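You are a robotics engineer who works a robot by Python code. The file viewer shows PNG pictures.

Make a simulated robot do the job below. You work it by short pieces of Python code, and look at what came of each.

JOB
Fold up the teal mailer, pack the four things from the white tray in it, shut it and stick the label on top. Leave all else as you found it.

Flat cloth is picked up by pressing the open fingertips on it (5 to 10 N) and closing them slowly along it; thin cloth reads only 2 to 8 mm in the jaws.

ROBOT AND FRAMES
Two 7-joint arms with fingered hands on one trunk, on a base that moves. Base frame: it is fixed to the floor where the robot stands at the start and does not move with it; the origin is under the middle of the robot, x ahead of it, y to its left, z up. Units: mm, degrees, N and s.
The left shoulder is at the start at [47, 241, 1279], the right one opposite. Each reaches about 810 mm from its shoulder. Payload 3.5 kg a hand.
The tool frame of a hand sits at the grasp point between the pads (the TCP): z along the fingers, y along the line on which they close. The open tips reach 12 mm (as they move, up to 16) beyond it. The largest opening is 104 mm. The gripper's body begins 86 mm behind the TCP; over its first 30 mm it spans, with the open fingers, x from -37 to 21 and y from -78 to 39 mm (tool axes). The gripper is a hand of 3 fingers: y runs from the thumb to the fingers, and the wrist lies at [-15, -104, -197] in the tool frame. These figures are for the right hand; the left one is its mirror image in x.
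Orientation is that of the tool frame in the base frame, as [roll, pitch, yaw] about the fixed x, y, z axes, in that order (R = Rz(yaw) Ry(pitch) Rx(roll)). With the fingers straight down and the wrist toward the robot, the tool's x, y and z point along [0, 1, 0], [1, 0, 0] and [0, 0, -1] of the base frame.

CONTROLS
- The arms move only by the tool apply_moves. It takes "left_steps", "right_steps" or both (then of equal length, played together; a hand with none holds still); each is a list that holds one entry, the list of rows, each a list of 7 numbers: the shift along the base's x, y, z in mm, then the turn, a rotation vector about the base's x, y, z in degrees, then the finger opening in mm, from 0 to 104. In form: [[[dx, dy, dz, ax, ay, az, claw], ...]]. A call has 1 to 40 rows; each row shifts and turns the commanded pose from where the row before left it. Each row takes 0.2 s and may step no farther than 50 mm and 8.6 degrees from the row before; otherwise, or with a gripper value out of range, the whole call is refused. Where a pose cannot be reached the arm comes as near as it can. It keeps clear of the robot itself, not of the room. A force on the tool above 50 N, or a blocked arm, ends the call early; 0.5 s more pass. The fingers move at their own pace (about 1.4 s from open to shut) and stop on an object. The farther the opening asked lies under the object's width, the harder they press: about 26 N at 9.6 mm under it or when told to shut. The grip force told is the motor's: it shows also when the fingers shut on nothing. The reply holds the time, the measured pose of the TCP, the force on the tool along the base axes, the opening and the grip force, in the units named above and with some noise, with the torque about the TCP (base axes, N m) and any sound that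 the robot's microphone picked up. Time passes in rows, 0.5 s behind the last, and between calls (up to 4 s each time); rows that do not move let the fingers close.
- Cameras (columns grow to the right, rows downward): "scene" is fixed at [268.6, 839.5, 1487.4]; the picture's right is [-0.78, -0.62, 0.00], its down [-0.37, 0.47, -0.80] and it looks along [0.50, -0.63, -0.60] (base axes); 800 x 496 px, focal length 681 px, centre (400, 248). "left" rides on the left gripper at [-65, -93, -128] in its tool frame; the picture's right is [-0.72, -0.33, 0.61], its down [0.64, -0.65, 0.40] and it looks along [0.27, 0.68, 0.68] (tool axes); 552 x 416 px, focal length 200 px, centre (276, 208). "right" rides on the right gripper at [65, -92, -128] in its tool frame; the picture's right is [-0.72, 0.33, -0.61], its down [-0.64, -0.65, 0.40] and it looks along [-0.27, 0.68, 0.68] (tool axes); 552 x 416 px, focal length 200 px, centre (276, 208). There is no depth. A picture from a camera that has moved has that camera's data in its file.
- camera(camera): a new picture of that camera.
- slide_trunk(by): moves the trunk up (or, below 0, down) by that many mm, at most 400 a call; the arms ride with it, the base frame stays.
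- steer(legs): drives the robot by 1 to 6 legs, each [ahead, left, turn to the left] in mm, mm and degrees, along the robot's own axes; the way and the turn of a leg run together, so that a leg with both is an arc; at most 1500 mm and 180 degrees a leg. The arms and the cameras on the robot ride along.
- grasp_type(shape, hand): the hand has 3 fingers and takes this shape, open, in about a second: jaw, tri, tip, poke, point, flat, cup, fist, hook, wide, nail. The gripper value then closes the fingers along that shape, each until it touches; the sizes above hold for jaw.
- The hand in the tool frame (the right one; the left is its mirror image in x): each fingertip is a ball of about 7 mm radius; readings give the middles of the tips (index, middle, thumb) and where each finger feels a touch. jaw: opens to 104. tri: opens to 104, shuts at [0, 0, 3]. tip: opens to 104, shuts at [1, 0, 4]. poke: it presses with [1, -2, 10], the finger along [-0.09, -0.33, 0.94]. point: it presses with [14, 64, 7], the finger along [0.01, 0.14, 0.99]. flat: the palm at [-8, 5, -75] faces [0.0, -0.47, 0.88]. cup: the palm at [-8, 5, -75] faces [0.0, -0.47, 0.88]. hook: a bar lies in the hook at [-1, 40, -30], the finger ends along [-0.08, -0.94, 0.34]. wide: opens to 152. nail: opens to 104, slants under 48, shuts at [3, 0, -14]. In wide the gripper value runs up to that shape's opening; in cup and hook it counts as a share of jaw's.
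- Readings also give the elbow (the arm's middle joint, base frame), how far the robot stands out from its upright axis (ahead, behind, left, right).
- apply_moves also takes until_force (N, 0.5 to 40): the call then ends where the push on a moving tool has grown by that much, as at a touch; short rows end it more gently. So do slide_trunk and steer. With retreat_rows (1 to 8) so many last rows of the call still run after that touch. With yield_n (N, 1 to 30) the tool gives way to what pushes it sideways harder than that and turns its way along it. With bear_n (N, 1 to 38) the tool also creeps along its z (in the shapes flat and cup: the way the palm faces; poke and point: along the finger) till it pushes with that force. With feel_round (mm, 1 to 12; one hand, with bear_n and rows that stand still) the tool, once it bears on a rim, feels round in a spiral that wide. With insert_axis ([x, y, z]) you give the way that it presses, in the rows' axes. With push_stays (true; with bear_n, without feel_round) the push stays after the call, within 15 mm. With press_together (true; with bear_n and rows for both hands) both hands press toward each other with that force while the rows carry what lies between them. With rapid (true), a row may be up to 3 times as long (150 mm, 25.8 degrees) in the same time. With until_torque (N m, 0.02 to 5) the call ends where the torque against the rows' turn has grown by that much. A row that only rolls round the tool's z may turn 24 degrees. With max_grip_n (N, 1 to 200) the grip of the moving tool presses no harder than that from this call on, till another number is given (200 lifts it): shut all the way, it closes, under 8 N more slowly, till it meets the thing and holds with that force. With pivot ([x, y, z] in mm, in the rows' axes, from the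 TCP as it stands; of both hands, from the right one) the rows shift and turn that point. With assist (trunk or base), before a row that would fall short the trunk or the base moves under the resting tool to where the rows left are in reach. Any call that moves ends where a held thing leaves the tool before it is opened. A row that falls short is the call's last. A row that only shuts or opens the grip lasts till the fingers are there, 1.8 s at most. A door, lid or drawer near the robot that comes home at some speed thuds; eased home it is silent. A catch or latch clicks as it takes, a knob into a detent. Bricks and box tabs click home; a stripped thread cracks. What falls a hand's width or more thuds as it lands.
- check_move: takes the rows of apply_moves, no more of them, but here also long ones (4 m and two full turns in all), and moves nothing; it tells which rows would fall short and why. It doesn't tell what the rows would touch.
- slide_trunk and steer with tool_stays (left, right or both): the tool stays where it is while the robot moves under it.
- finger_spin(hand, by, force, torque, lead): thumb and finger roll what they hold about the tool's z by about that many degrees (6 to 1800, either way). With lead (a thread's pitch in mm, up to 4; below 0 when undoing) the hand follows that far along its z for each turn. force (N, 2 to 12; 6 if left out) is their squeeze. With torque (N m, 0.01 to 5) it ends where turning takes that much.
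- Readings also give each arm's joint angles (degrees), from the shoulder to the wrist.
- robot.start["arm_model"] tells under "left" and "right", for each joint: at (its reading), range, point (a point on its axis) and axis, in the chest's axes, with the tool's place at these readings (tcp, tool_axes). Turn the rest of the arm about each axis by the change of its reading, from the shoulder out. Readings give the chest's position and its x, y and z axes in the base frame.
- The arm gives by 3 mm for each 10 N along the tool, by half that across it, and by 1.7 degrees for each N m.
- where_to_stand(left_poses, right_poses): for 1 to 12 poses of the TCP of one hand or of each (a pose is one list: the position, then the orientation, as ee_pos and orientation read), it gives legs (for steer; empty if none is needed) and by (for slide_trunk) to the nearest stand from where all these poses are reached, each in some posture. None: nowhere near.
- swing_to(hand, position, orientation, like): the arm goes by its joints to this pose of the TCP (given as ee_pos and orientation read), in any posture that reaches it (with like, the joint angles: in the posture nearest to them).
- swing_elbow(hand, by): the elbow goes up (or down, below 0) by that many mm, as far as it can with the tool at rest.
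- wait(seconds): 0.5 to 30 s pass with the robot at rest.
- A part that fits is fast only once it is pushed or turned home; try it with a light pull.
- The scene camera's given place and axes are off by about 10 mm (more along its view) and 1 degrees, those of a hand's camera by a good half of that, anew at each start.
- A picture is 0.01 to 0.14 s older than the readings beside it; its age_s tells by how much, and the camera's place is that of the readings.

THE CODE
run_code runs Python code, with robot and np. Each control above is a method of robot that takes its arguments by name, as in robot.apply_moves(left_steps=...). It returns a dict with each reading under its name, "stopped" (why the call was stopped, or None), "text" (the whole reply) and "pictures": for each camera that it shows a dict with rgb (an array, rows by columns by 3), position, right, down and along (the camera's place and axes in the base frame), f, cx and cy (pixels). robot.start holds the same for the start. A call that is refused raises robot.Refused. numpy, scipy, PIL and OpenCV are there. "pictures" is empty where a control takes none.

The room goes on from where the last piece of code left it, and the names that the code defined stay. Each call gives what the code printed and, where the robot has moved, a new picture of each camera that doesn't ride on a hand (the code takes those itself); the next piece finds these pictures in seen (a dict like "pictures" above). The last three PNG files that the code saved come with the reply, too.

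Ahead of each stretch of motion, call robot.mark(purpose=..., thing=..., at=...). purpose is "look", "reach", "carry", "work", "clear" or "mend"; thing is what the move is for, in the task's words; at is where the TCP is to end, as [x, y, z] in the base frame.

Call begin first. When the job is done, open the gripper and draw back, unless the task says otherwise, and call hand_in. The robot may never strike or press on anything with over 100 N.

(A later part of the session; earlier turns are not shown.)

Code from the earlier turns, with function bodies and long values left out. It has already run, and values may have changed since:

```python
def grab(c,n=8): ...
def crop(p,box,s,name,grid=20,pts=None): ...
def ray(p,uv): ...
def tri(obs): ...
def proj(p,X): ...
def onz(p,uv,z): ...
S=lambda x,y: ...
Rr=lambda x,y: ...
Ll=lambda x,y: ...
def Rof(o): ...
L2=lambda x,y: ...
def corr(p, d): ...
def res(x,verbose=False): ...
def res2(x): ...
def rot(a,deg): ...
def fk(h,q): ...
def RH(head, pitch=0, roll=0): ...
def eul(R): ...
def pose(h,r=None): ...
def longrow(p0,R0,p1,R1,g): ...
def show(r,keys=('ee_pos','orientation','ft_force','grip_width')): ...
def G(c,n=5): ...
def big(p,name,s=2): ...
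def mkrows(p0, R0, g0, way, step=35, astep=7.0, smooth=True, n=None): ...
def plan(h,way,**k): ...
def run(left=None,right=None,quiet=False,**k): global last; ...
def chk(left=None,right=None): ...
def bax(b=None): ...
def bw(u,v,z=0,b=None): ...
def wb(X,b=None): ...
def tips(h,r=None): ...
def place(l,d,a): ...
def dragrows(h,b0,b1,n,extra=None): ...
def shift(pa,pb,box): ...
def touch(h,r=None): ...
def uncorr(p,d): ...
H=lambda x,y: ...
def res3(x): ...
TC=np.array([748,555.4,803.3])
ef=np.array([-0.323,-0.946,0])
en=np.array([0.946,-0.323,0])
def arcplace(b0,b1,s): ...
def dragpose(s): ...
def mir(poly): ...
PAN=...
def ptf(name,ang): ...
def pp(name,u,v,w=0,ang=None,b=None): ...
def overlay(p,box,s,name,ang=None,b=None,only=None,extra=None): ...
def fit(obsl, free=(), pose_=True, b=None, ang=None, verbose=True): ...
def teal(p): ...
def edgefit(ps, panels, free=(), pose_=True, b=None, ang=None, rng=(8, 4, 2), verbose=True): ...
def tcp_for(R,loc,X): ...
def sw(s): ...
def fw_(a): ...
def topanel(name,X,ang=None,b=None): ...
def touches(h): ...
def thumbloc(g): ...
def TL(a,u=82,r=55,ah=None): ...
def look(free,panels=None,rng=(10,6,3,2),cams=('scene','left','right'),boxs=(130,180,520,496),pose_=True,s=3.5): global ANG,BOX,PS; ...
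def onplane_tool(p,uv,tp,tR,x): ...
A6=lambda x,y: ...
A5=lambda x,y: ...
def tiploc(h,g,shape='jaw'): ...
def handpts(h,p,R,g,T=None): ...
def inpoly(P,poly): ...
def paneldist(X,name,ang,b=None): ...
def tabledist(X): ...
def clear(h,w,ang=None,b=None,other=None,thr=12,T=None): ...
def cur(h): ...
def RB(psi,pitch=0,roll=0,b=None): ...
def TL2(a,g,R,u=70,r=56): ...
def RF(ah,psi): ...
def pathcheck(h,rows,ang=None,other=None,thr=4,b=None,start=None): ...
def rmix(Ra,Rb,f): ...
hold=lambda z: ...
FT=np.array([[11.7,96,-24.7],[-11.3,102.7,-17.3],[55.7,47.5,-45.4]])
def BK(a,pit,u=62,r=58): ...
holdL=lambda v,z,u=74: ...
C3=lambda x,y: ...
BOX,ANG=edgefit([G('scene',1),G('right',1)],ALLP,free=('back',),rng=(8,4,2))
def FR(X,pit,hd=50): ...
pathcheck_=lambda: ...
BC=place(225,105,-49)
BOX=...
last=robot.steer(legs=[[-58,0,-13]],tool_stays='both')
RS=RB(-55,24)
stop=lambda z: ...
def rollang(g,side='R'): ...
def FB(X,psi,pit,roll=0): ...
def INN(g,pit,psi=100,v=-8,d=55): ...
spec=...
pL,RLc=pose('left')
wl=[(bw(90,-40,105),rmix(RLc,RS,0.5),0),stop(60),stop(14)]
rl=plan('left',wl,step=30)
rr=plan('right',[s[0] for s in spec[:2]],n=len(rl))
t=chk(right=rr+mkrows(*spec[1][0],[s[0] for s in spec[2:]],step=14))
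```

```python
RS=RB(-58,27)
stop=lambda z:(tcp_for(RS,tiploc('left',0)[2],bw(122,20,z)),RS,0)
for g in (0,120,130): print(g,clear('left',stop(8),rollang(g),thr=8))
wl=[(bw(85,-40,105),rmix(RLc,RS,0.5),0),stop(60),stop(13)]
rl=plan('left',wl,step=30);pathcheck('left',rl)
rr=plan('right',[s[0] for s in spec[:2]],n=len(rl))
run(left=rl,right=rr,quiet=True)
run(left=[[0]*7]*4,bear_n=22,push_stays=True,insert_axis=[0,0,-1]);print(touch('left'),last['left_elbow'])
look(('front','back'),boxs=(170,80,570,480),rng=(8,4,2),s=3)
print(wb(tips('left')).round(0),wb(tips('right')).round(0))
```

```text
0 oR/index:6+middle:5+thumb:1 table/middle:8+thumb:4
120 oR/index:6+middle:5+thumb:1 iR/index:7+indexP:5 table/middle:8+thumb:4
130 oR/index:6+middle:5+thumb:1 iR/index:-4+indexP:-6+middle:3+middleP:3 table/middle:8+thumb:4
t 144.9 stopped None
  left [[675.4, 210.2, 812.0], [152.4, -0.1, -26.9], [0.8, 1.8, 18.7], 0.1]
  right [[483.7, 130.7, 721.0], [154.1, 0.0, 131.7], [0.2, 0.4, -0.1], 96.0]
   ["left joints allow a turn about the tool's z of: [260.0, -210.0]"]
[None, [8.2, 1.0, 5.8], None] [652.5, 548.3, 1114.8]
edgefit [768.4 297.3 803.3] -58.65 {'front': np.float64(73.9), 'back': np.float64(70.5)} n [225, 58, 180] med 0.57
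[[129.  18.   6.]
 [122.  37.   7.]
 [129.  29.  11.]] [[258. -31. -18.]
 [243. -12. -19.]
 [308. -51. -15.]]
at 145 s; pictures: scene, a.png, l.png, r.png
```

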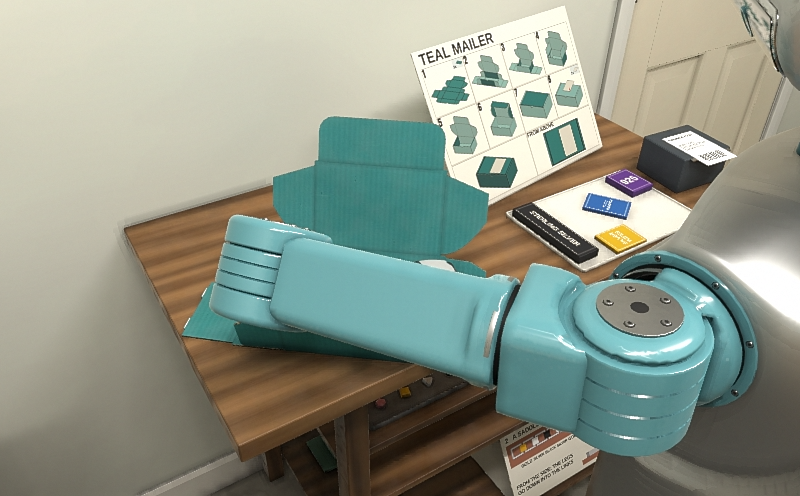

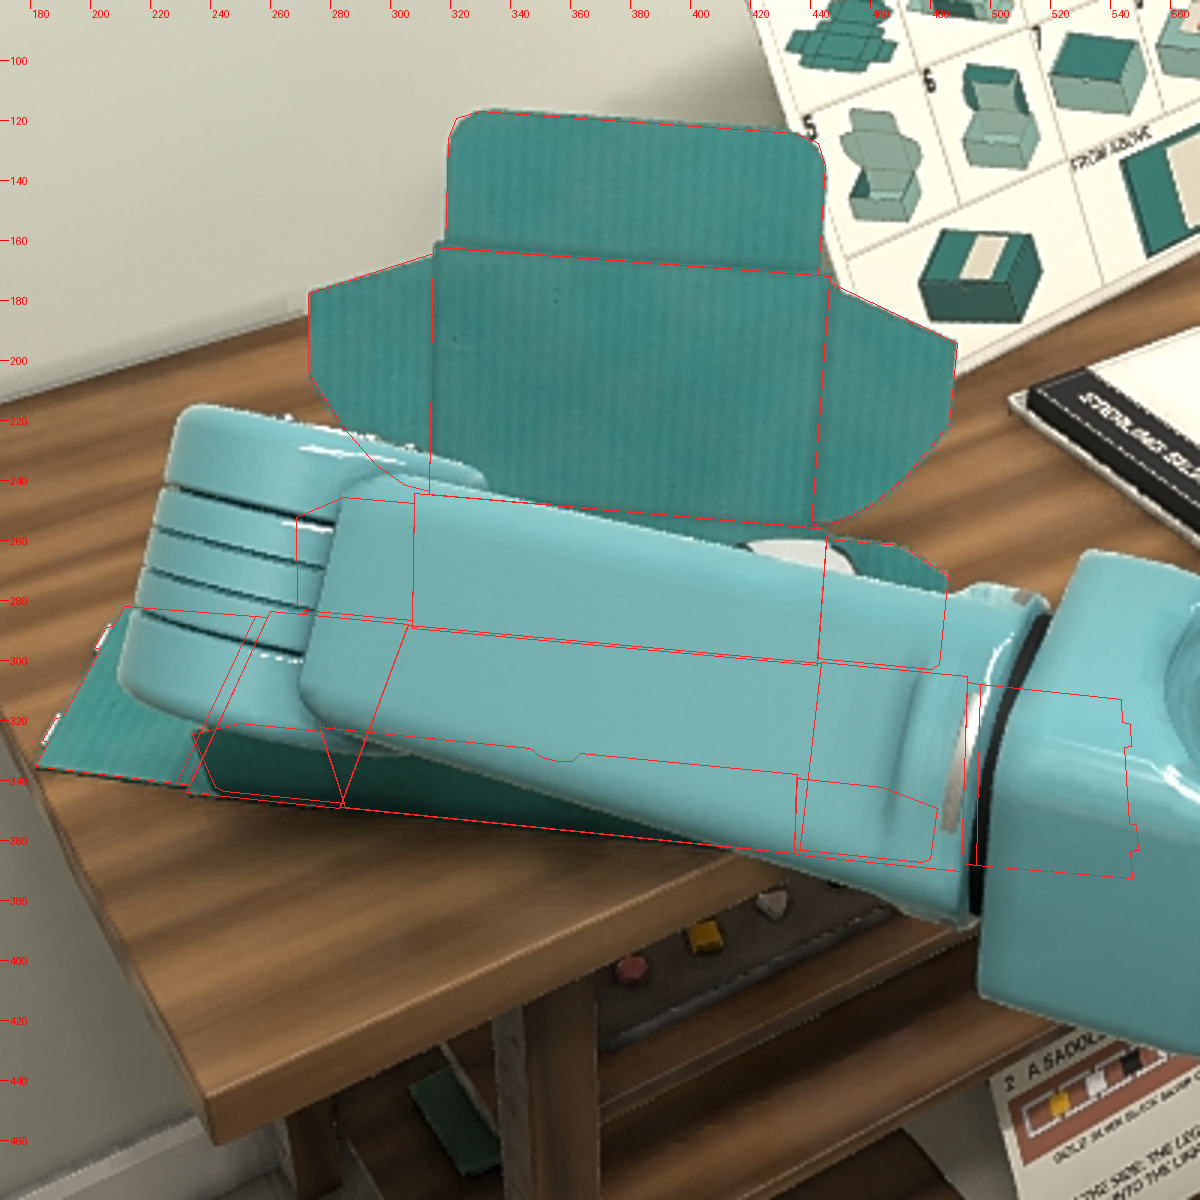

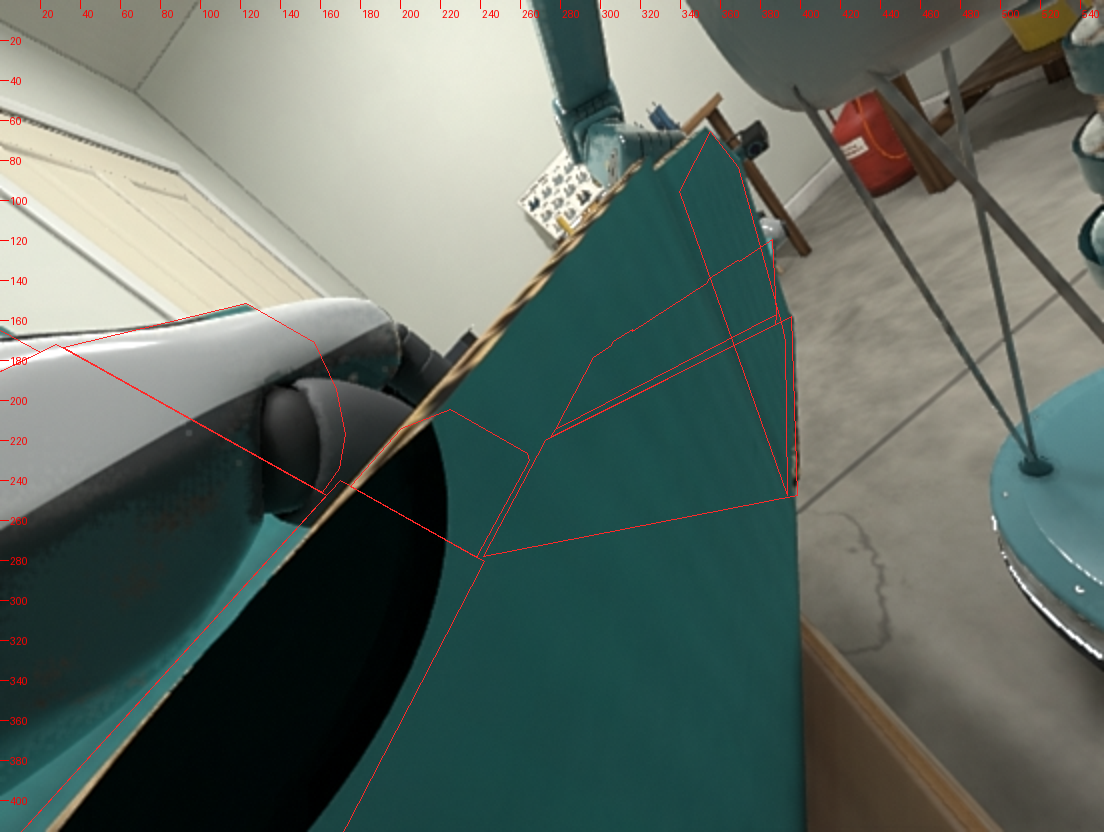

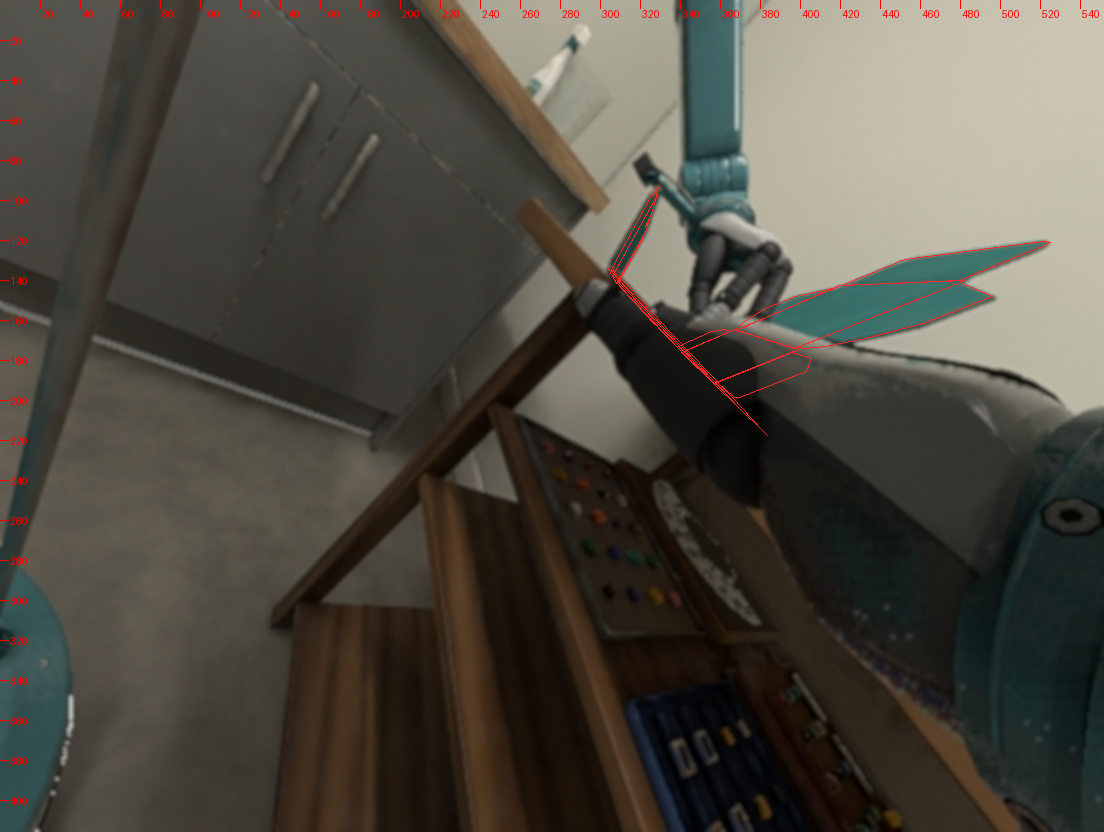

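```python
eu,ev=bax()
robot.mark(purpose='work',thing='teal mailer right inner wall',at=list(map(float,INN(122,12)[0])))
run(right=plan('right',[INN(12,26),INN(40,24),INN(70,21)],step=13)+[[0]*6+[104]]*3);print(touch('right'),last['right_mean force'],wb(tips('left')).round(0))
ANG.update(sR=35,iR=35)
look(None,boxs=(170,80,570,480),s=3)
```

```text
t 147.6 stopped None
  left [[676.0, 210.5, 813.7], [152.3, -0.4, -26.7], [2.4, -1.0, 20.7], 0.1]
  right [[506.2, 143.5, 802.4], [158.6, 0.1, 131.1], [-0.9, -1.1, -0.9], 96.0]
   ["right joints allow a turn about the tool's z of: [10.0, -60.0]"]
[None, [-14.8, 114.7, -19.6], None] [-1.14, -0.54, -0.92] [[128.  21.   8.]
 [122.  37.   9.]
 [127.  29.  13.]]
at 148 s; pictures: scene, a.png, l.png, r.png
```

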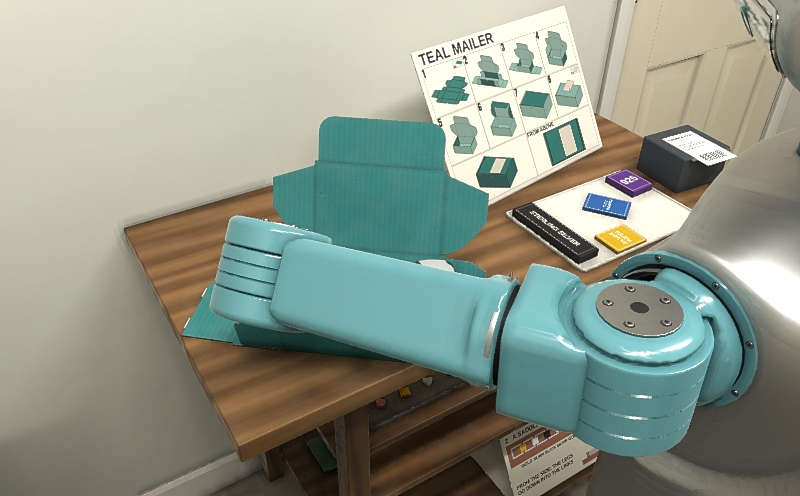

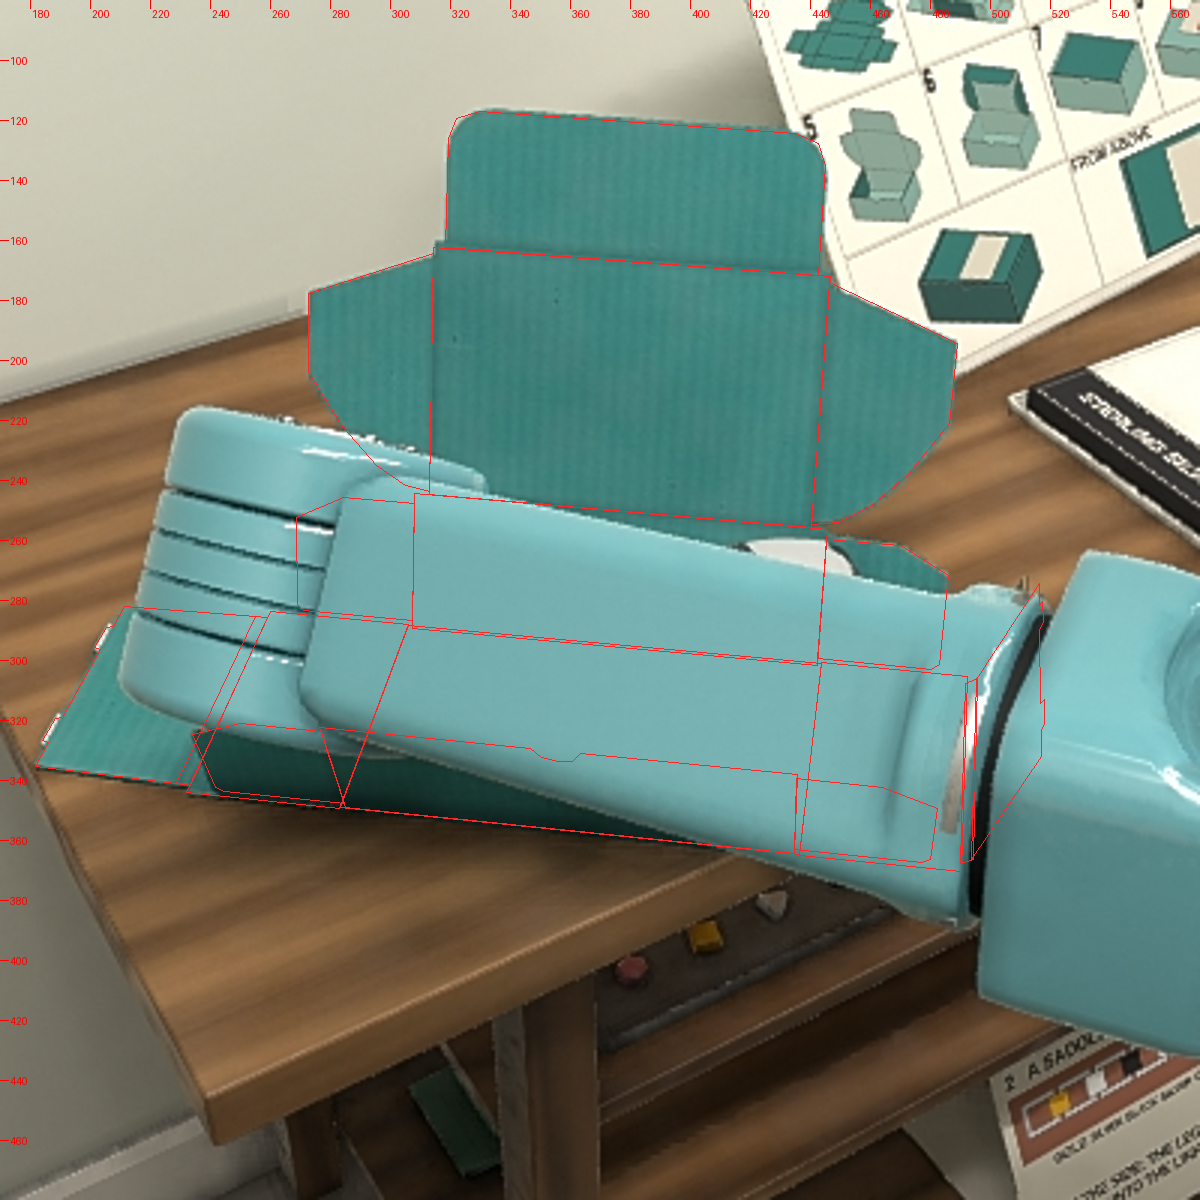

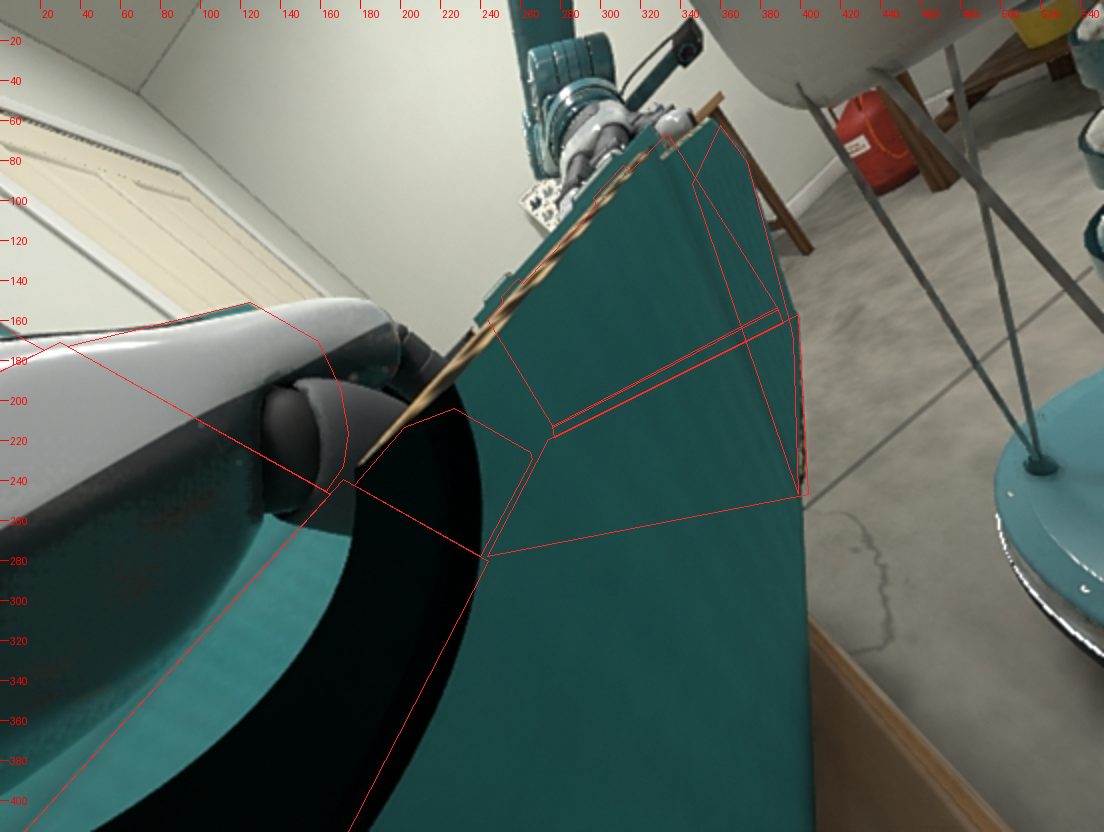

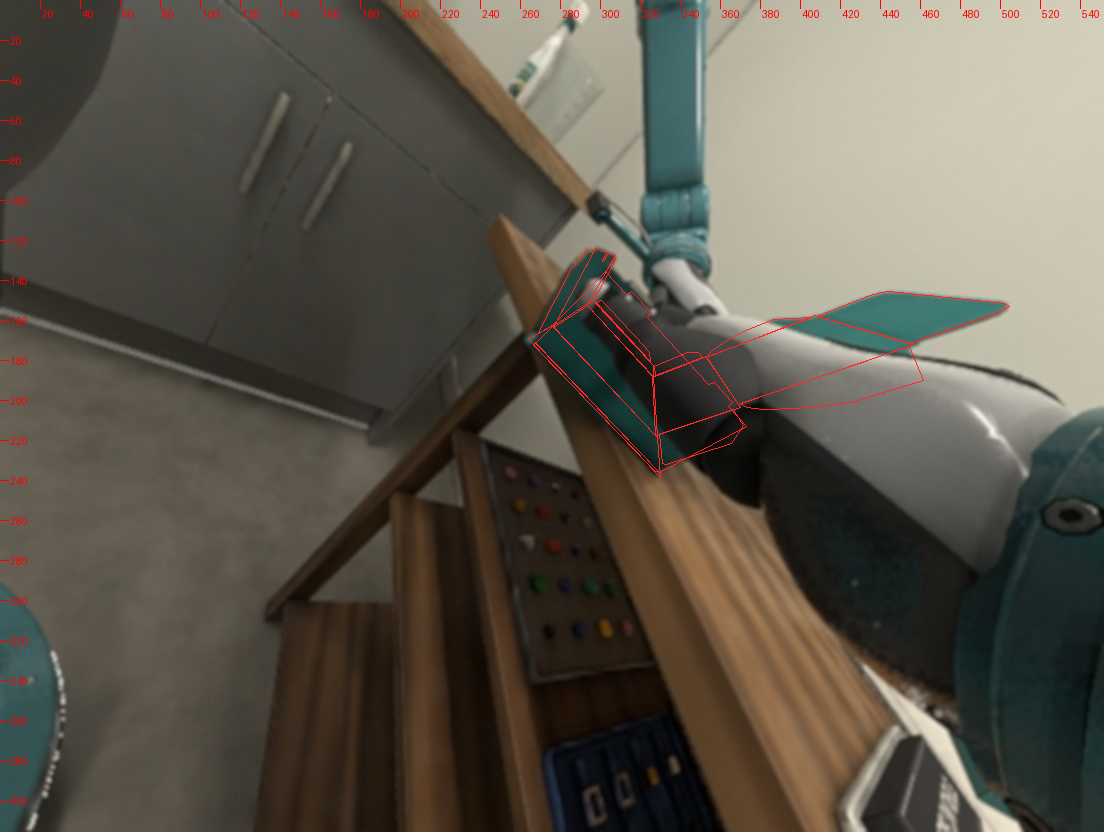

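```python
run(right=plan('right',[INN(92,18),INN(112,14)],step=13),quiet=True)
run(right=plan('right',[INN(136,10)],step=5),until_force=3.5);print(touch('right'),wb(tips('right')).round(0))
ANG.update(sR=62,iR=62)
look(None,boxs=(170,80,570,480),s=3)
```

```text
t 151.1 stopped stopped in row 4 (right hand): the force on the tool changed by as much as was asked; the commanded pose now lies on the row's line, as far along as the tool got
  left [[676.2, 210.8, 813.8], [152.3, -0.4, -26.7], [1.5, -0.1, 21.3], 0.1]
  right [[550.9, 167.4, 818.2], [168.7, 0.0, 131.2], [-0.5, -1.4, 0.9], 96.0]
   ["right joints allow a turn about the tool's z of: [20.0, -250.0]", "stopped in row 4 (right hand): the force on the tool changed by as much as was asked; the commanded pose now lies on the row's line, as far along as the tool got"]
[None, [-13.5, 113.8, -18.9], None] [[168. -29.  58.]
 [151.  -9.  57.]
 [216. -50.  72.]]
at 151 s; pictures: scene, a.png, l.png, r.png
```

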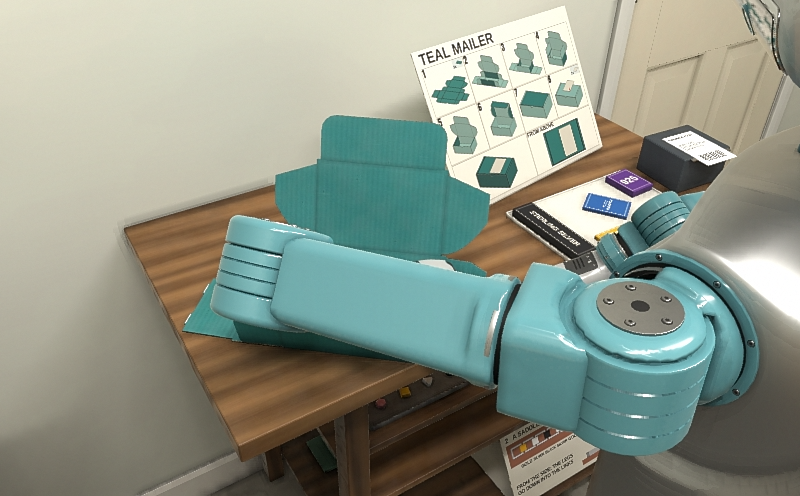

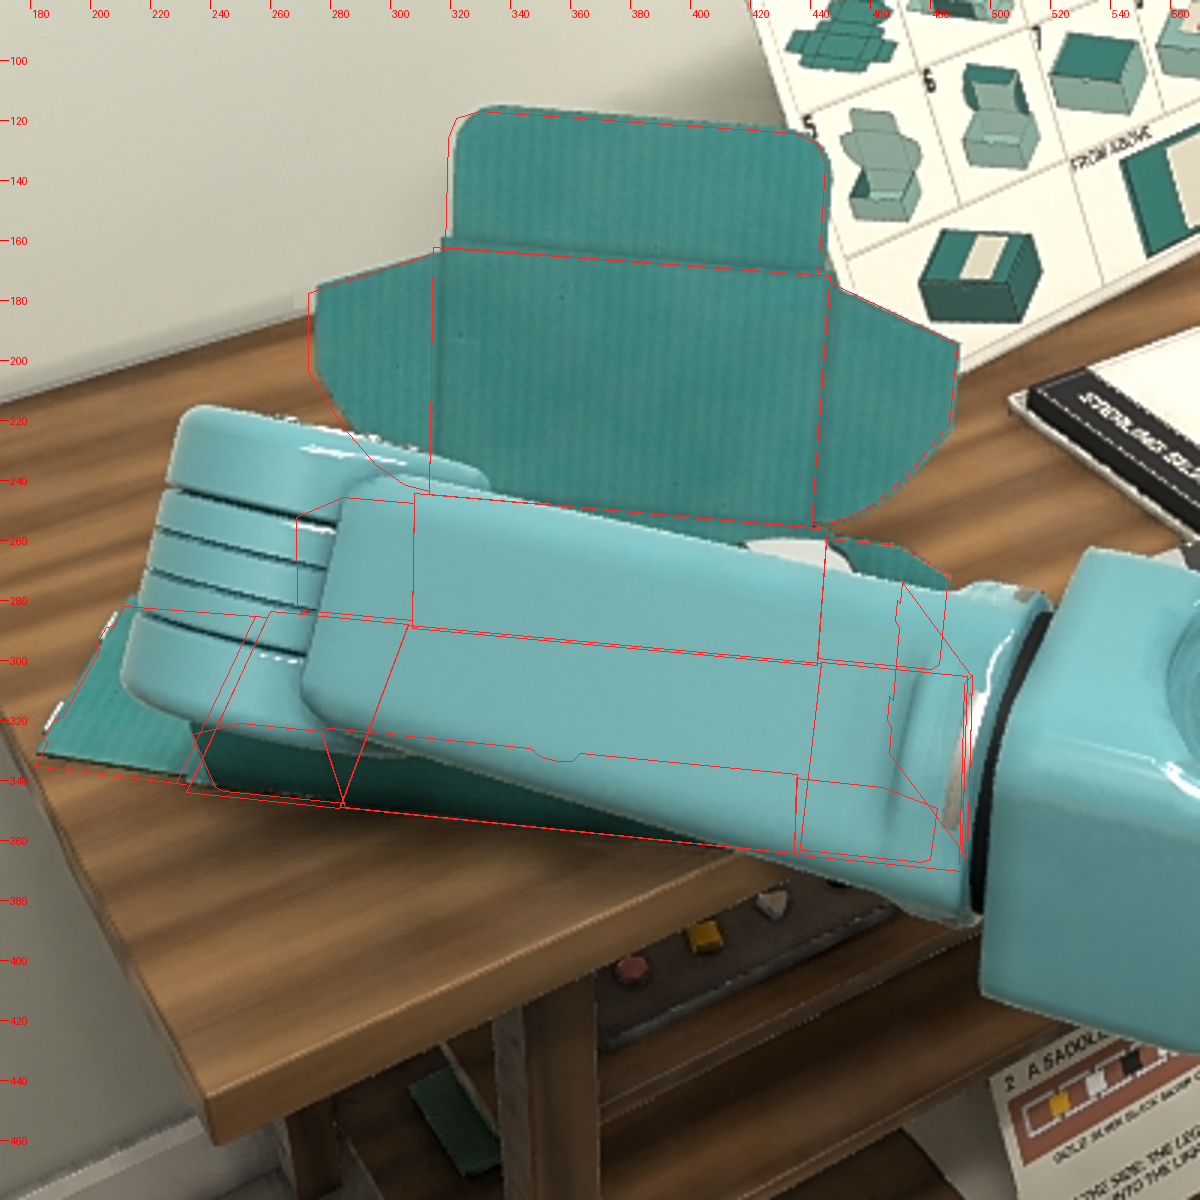

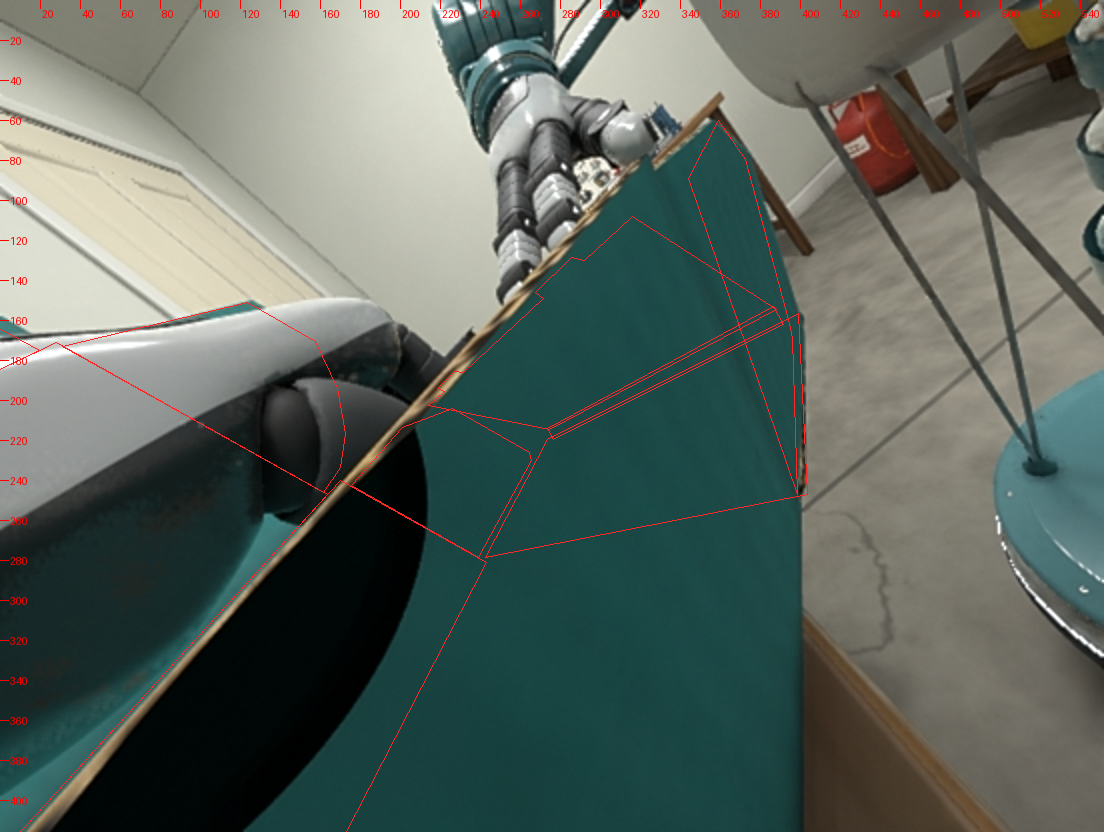

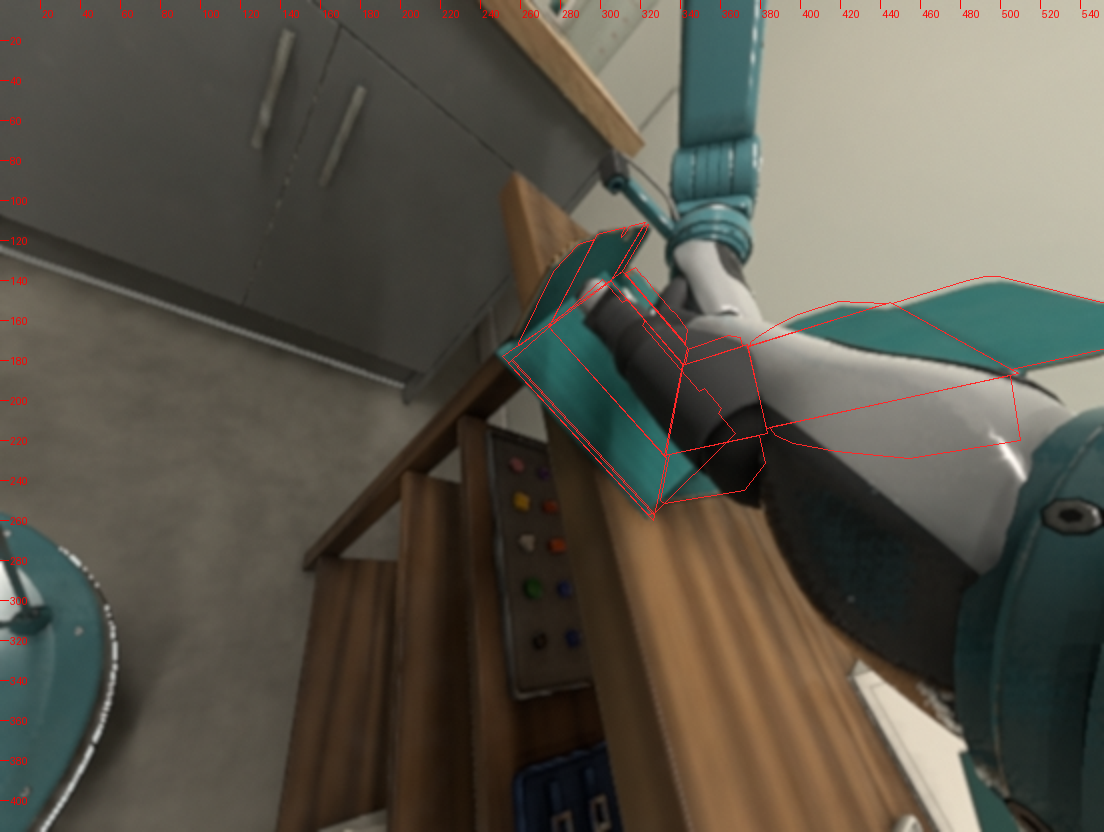

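```python
import inspect
names=[n for n,v in globals().items() if inspect.isfunction(v)]
look(None)
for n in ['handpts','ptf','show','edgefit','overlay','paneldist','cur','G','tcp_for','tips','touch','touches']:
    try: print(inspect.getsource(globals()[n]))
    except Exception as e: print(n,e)
print(PAN)
```

```text
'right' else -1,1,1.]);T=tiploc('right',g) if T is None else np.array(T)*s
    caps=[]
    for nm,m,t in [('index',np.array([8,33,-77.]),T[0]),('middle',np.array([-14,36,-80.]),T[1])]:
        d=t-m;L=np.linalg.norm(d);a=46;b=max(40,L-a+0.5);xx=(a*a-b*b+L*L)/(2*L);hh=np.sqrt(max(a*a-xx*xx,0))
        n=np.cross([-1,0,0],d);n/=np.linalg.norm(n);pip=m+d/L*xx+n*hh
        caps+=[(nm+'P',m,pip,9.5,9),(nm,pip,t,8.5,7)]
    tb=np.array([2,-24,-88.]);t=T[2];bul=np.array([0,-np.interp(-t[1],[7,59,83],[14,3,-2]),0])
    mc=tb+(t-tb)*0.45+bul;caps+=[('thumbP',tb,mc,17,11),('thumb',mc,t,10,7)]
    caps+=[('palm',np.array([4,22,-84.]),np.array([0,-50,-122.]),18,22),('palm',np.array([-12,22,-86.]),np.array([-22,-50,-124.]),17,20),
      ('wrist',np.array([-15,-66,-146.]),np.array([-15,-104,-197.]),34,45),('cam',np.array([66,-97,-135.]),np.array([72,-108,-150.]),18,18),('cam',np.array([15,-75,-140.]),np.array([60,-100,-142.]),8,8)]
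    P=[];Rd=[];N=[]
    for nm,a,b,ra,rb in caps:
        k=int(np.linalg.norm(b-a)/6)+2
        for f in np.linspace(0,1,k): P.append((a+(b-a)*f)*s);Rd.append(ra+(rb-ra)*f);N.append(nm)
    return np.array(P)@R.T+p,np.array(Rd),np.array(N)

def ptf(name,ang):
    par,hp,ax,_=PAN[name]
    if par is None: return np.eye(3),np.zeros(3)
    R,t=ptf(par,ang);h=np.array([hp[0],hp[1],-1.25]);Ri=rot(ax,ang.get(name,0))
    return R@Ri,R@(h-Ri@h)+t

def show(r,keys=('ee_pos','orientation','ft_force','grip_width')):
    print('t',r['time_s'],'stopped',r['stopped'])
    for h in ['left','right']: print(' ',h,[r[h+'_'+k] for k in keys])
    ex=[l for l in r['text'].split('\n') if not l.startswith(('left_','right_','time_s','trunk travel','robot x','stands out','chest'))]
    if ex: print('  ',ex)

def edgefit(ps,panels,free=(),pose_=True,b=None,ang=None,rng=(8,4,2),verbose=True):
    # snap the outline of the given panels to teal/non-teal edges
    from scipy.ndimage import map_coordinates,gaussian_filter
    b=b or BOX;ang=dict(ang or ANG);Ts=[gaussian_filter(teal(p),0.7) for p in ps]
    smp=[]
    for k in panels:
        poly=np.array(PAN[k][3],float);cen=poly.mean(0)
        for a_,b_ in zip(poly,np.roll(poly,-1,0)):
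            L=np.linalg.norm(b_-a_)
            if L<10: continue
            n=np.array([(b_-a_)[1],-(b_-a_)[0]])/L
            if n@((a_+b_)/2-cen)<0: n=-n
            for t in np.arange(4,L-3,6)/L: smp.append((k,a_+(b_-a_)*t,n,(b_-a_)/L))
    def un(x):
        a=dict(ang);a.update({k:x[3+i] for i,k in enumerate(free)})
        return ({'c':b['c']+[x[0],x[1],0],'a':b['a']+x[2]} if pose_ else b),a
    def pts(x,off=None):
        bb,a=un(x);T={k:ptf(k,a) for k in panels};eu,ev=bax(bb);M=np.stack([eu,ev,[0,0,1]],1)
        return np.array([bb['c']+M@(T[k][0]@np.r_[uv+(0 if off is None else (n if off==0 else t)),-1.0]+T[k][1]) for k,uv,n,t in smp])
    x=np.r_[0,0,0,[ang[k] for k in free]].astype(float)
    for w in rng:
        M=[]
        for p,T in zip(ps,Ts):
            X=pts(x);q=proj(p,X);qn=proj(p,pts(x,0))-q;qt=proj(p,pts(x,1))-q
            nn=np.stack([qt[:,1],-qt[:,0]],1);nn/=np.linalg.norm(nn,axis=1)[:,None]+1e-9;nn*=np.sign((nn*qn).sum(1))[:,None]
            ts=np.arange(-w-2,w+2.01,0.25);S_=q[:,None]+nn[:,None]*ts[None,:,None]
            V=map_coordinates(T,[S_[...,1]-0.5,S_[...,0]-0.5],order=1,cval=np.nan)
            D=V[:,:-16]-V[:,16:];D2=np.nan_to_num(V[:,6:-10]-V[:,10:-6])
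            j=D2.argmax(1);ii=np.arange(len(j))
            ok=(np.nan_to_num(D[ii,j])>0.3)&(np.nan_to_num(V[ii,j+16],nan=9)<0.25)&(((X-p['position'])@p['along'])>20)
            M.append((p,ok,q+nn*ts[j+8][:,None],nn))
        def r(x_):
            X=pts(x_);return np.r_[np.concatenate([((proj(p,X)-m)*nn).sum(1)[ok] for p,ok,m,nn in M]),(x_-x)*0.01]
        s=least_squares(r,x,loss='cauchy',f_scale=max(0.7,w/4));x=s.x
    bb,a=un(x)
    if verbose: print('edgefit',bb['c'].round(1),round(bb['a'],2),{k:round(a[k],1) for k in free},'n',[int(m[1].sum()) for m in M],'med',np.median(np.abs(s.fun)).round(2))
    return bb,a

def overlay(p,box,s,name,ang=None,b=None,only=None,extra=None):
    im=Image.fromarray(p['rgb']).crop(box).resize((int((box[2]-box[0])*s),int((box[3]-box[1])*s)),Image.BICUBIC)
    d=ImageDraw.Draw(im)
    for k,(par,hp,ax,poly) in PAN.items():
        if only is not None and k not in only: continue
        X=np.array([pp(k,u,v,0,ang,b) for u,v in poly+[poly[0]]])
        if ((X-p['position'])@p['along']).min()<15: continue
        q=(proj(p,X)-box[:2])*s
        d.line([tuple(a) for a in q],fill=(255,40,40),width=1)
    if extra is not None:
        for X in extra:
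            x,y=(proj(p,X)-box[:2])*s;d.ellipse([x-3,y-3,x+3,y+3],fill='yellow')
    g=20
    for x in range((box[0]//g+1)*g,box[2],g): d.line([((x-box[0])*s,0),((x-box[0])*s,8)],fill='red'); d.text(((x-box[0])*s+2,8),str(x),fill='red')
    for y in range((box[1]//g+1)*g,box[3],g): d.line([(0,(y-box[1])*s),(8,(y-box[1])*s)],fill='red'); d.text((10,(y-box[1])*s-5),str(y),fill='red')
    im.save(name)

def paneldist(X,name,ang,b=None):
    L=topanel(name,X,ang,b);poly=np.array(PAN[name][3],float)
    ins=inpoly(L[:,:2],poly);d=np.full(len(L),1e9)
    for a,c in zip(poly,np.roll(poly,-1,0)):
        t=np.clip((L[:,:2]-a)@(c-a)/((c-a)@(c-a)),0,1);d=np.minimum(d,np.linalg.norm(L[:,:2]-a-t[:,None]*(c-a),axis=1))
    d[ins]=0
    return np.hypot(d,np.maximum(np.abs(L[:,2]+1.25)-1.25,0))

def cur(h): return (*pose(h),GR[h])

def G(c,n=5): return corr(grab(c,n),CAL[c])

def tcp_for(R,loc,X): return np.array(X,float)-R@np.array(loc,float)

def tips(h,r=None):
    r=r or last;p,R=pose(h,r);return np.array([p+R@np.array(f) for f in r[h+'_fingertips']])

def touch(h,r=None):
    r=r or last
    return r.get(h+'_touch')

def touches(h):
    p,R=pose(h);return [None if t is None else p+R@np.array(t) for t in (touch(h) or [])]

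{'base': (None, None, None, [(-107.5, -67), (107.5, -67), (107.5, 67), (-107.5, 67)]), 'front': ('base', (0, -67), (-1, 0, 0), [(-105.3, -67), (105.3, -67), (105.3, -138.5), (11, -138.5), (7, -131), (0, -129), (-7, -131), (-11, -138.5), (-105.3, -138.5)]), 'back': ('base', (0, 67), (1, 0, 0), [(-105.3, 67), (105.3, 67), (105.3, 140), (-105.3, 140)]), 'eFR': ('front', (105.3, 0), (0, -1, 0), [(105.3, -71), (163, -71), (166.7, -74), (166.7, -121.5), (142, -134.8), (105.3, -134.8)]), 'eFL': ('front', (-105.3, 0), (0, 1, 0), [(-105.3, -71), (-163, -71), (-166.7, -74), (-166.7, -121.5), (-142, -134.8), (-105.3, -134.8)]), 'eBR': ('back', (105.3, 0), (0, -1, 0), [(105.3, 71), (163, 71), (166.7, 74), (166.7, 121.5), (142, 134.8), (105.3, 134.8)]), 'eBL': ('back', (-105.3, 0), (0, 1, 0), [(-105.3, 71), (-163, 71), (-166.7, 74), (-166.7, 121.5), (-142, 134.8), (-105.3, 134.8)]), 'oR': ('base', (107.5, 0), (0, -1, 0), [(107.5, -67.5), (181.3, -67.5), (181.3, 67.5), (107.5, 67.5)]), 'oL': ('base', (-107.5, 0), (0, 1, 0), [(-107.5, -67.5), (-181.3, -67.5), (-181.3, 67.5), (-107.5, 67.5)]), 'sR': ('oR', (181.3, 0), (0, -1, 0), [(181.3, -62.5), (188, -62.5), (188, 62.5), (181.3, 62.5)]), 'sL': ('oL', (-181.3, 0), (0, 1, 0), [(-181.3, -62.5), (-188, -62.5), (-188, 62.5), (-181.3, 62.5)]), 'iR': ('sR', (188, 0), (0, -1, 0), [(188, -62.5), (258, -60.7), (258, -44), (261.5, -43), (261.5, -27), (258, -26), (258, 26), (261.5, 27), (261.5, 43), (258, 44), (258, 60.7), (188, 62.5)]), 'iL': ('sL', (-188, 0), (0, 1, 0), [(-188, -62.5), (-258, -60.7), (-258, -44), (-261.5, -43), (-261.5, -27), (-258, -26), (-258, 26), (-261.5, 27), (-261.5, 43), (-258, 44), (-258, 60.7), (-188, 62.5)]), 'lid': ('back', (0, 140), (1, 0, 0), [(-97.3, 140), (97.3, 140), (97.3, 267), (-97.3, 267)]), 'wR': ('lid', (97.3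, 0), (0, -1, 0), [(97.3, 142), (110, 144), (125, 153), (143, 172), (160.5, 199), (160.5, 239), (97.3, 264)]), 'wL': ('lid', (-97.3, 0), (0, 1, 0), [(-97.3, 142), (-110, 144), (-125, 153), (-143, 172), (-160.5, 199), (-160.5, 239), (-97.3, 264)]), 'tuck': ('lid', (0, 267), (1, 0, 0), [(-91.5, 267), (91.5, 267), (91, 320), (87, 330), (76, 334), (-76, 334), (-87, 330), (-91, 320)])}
at 151 s; pictures: a.png, l.png, r.png
```

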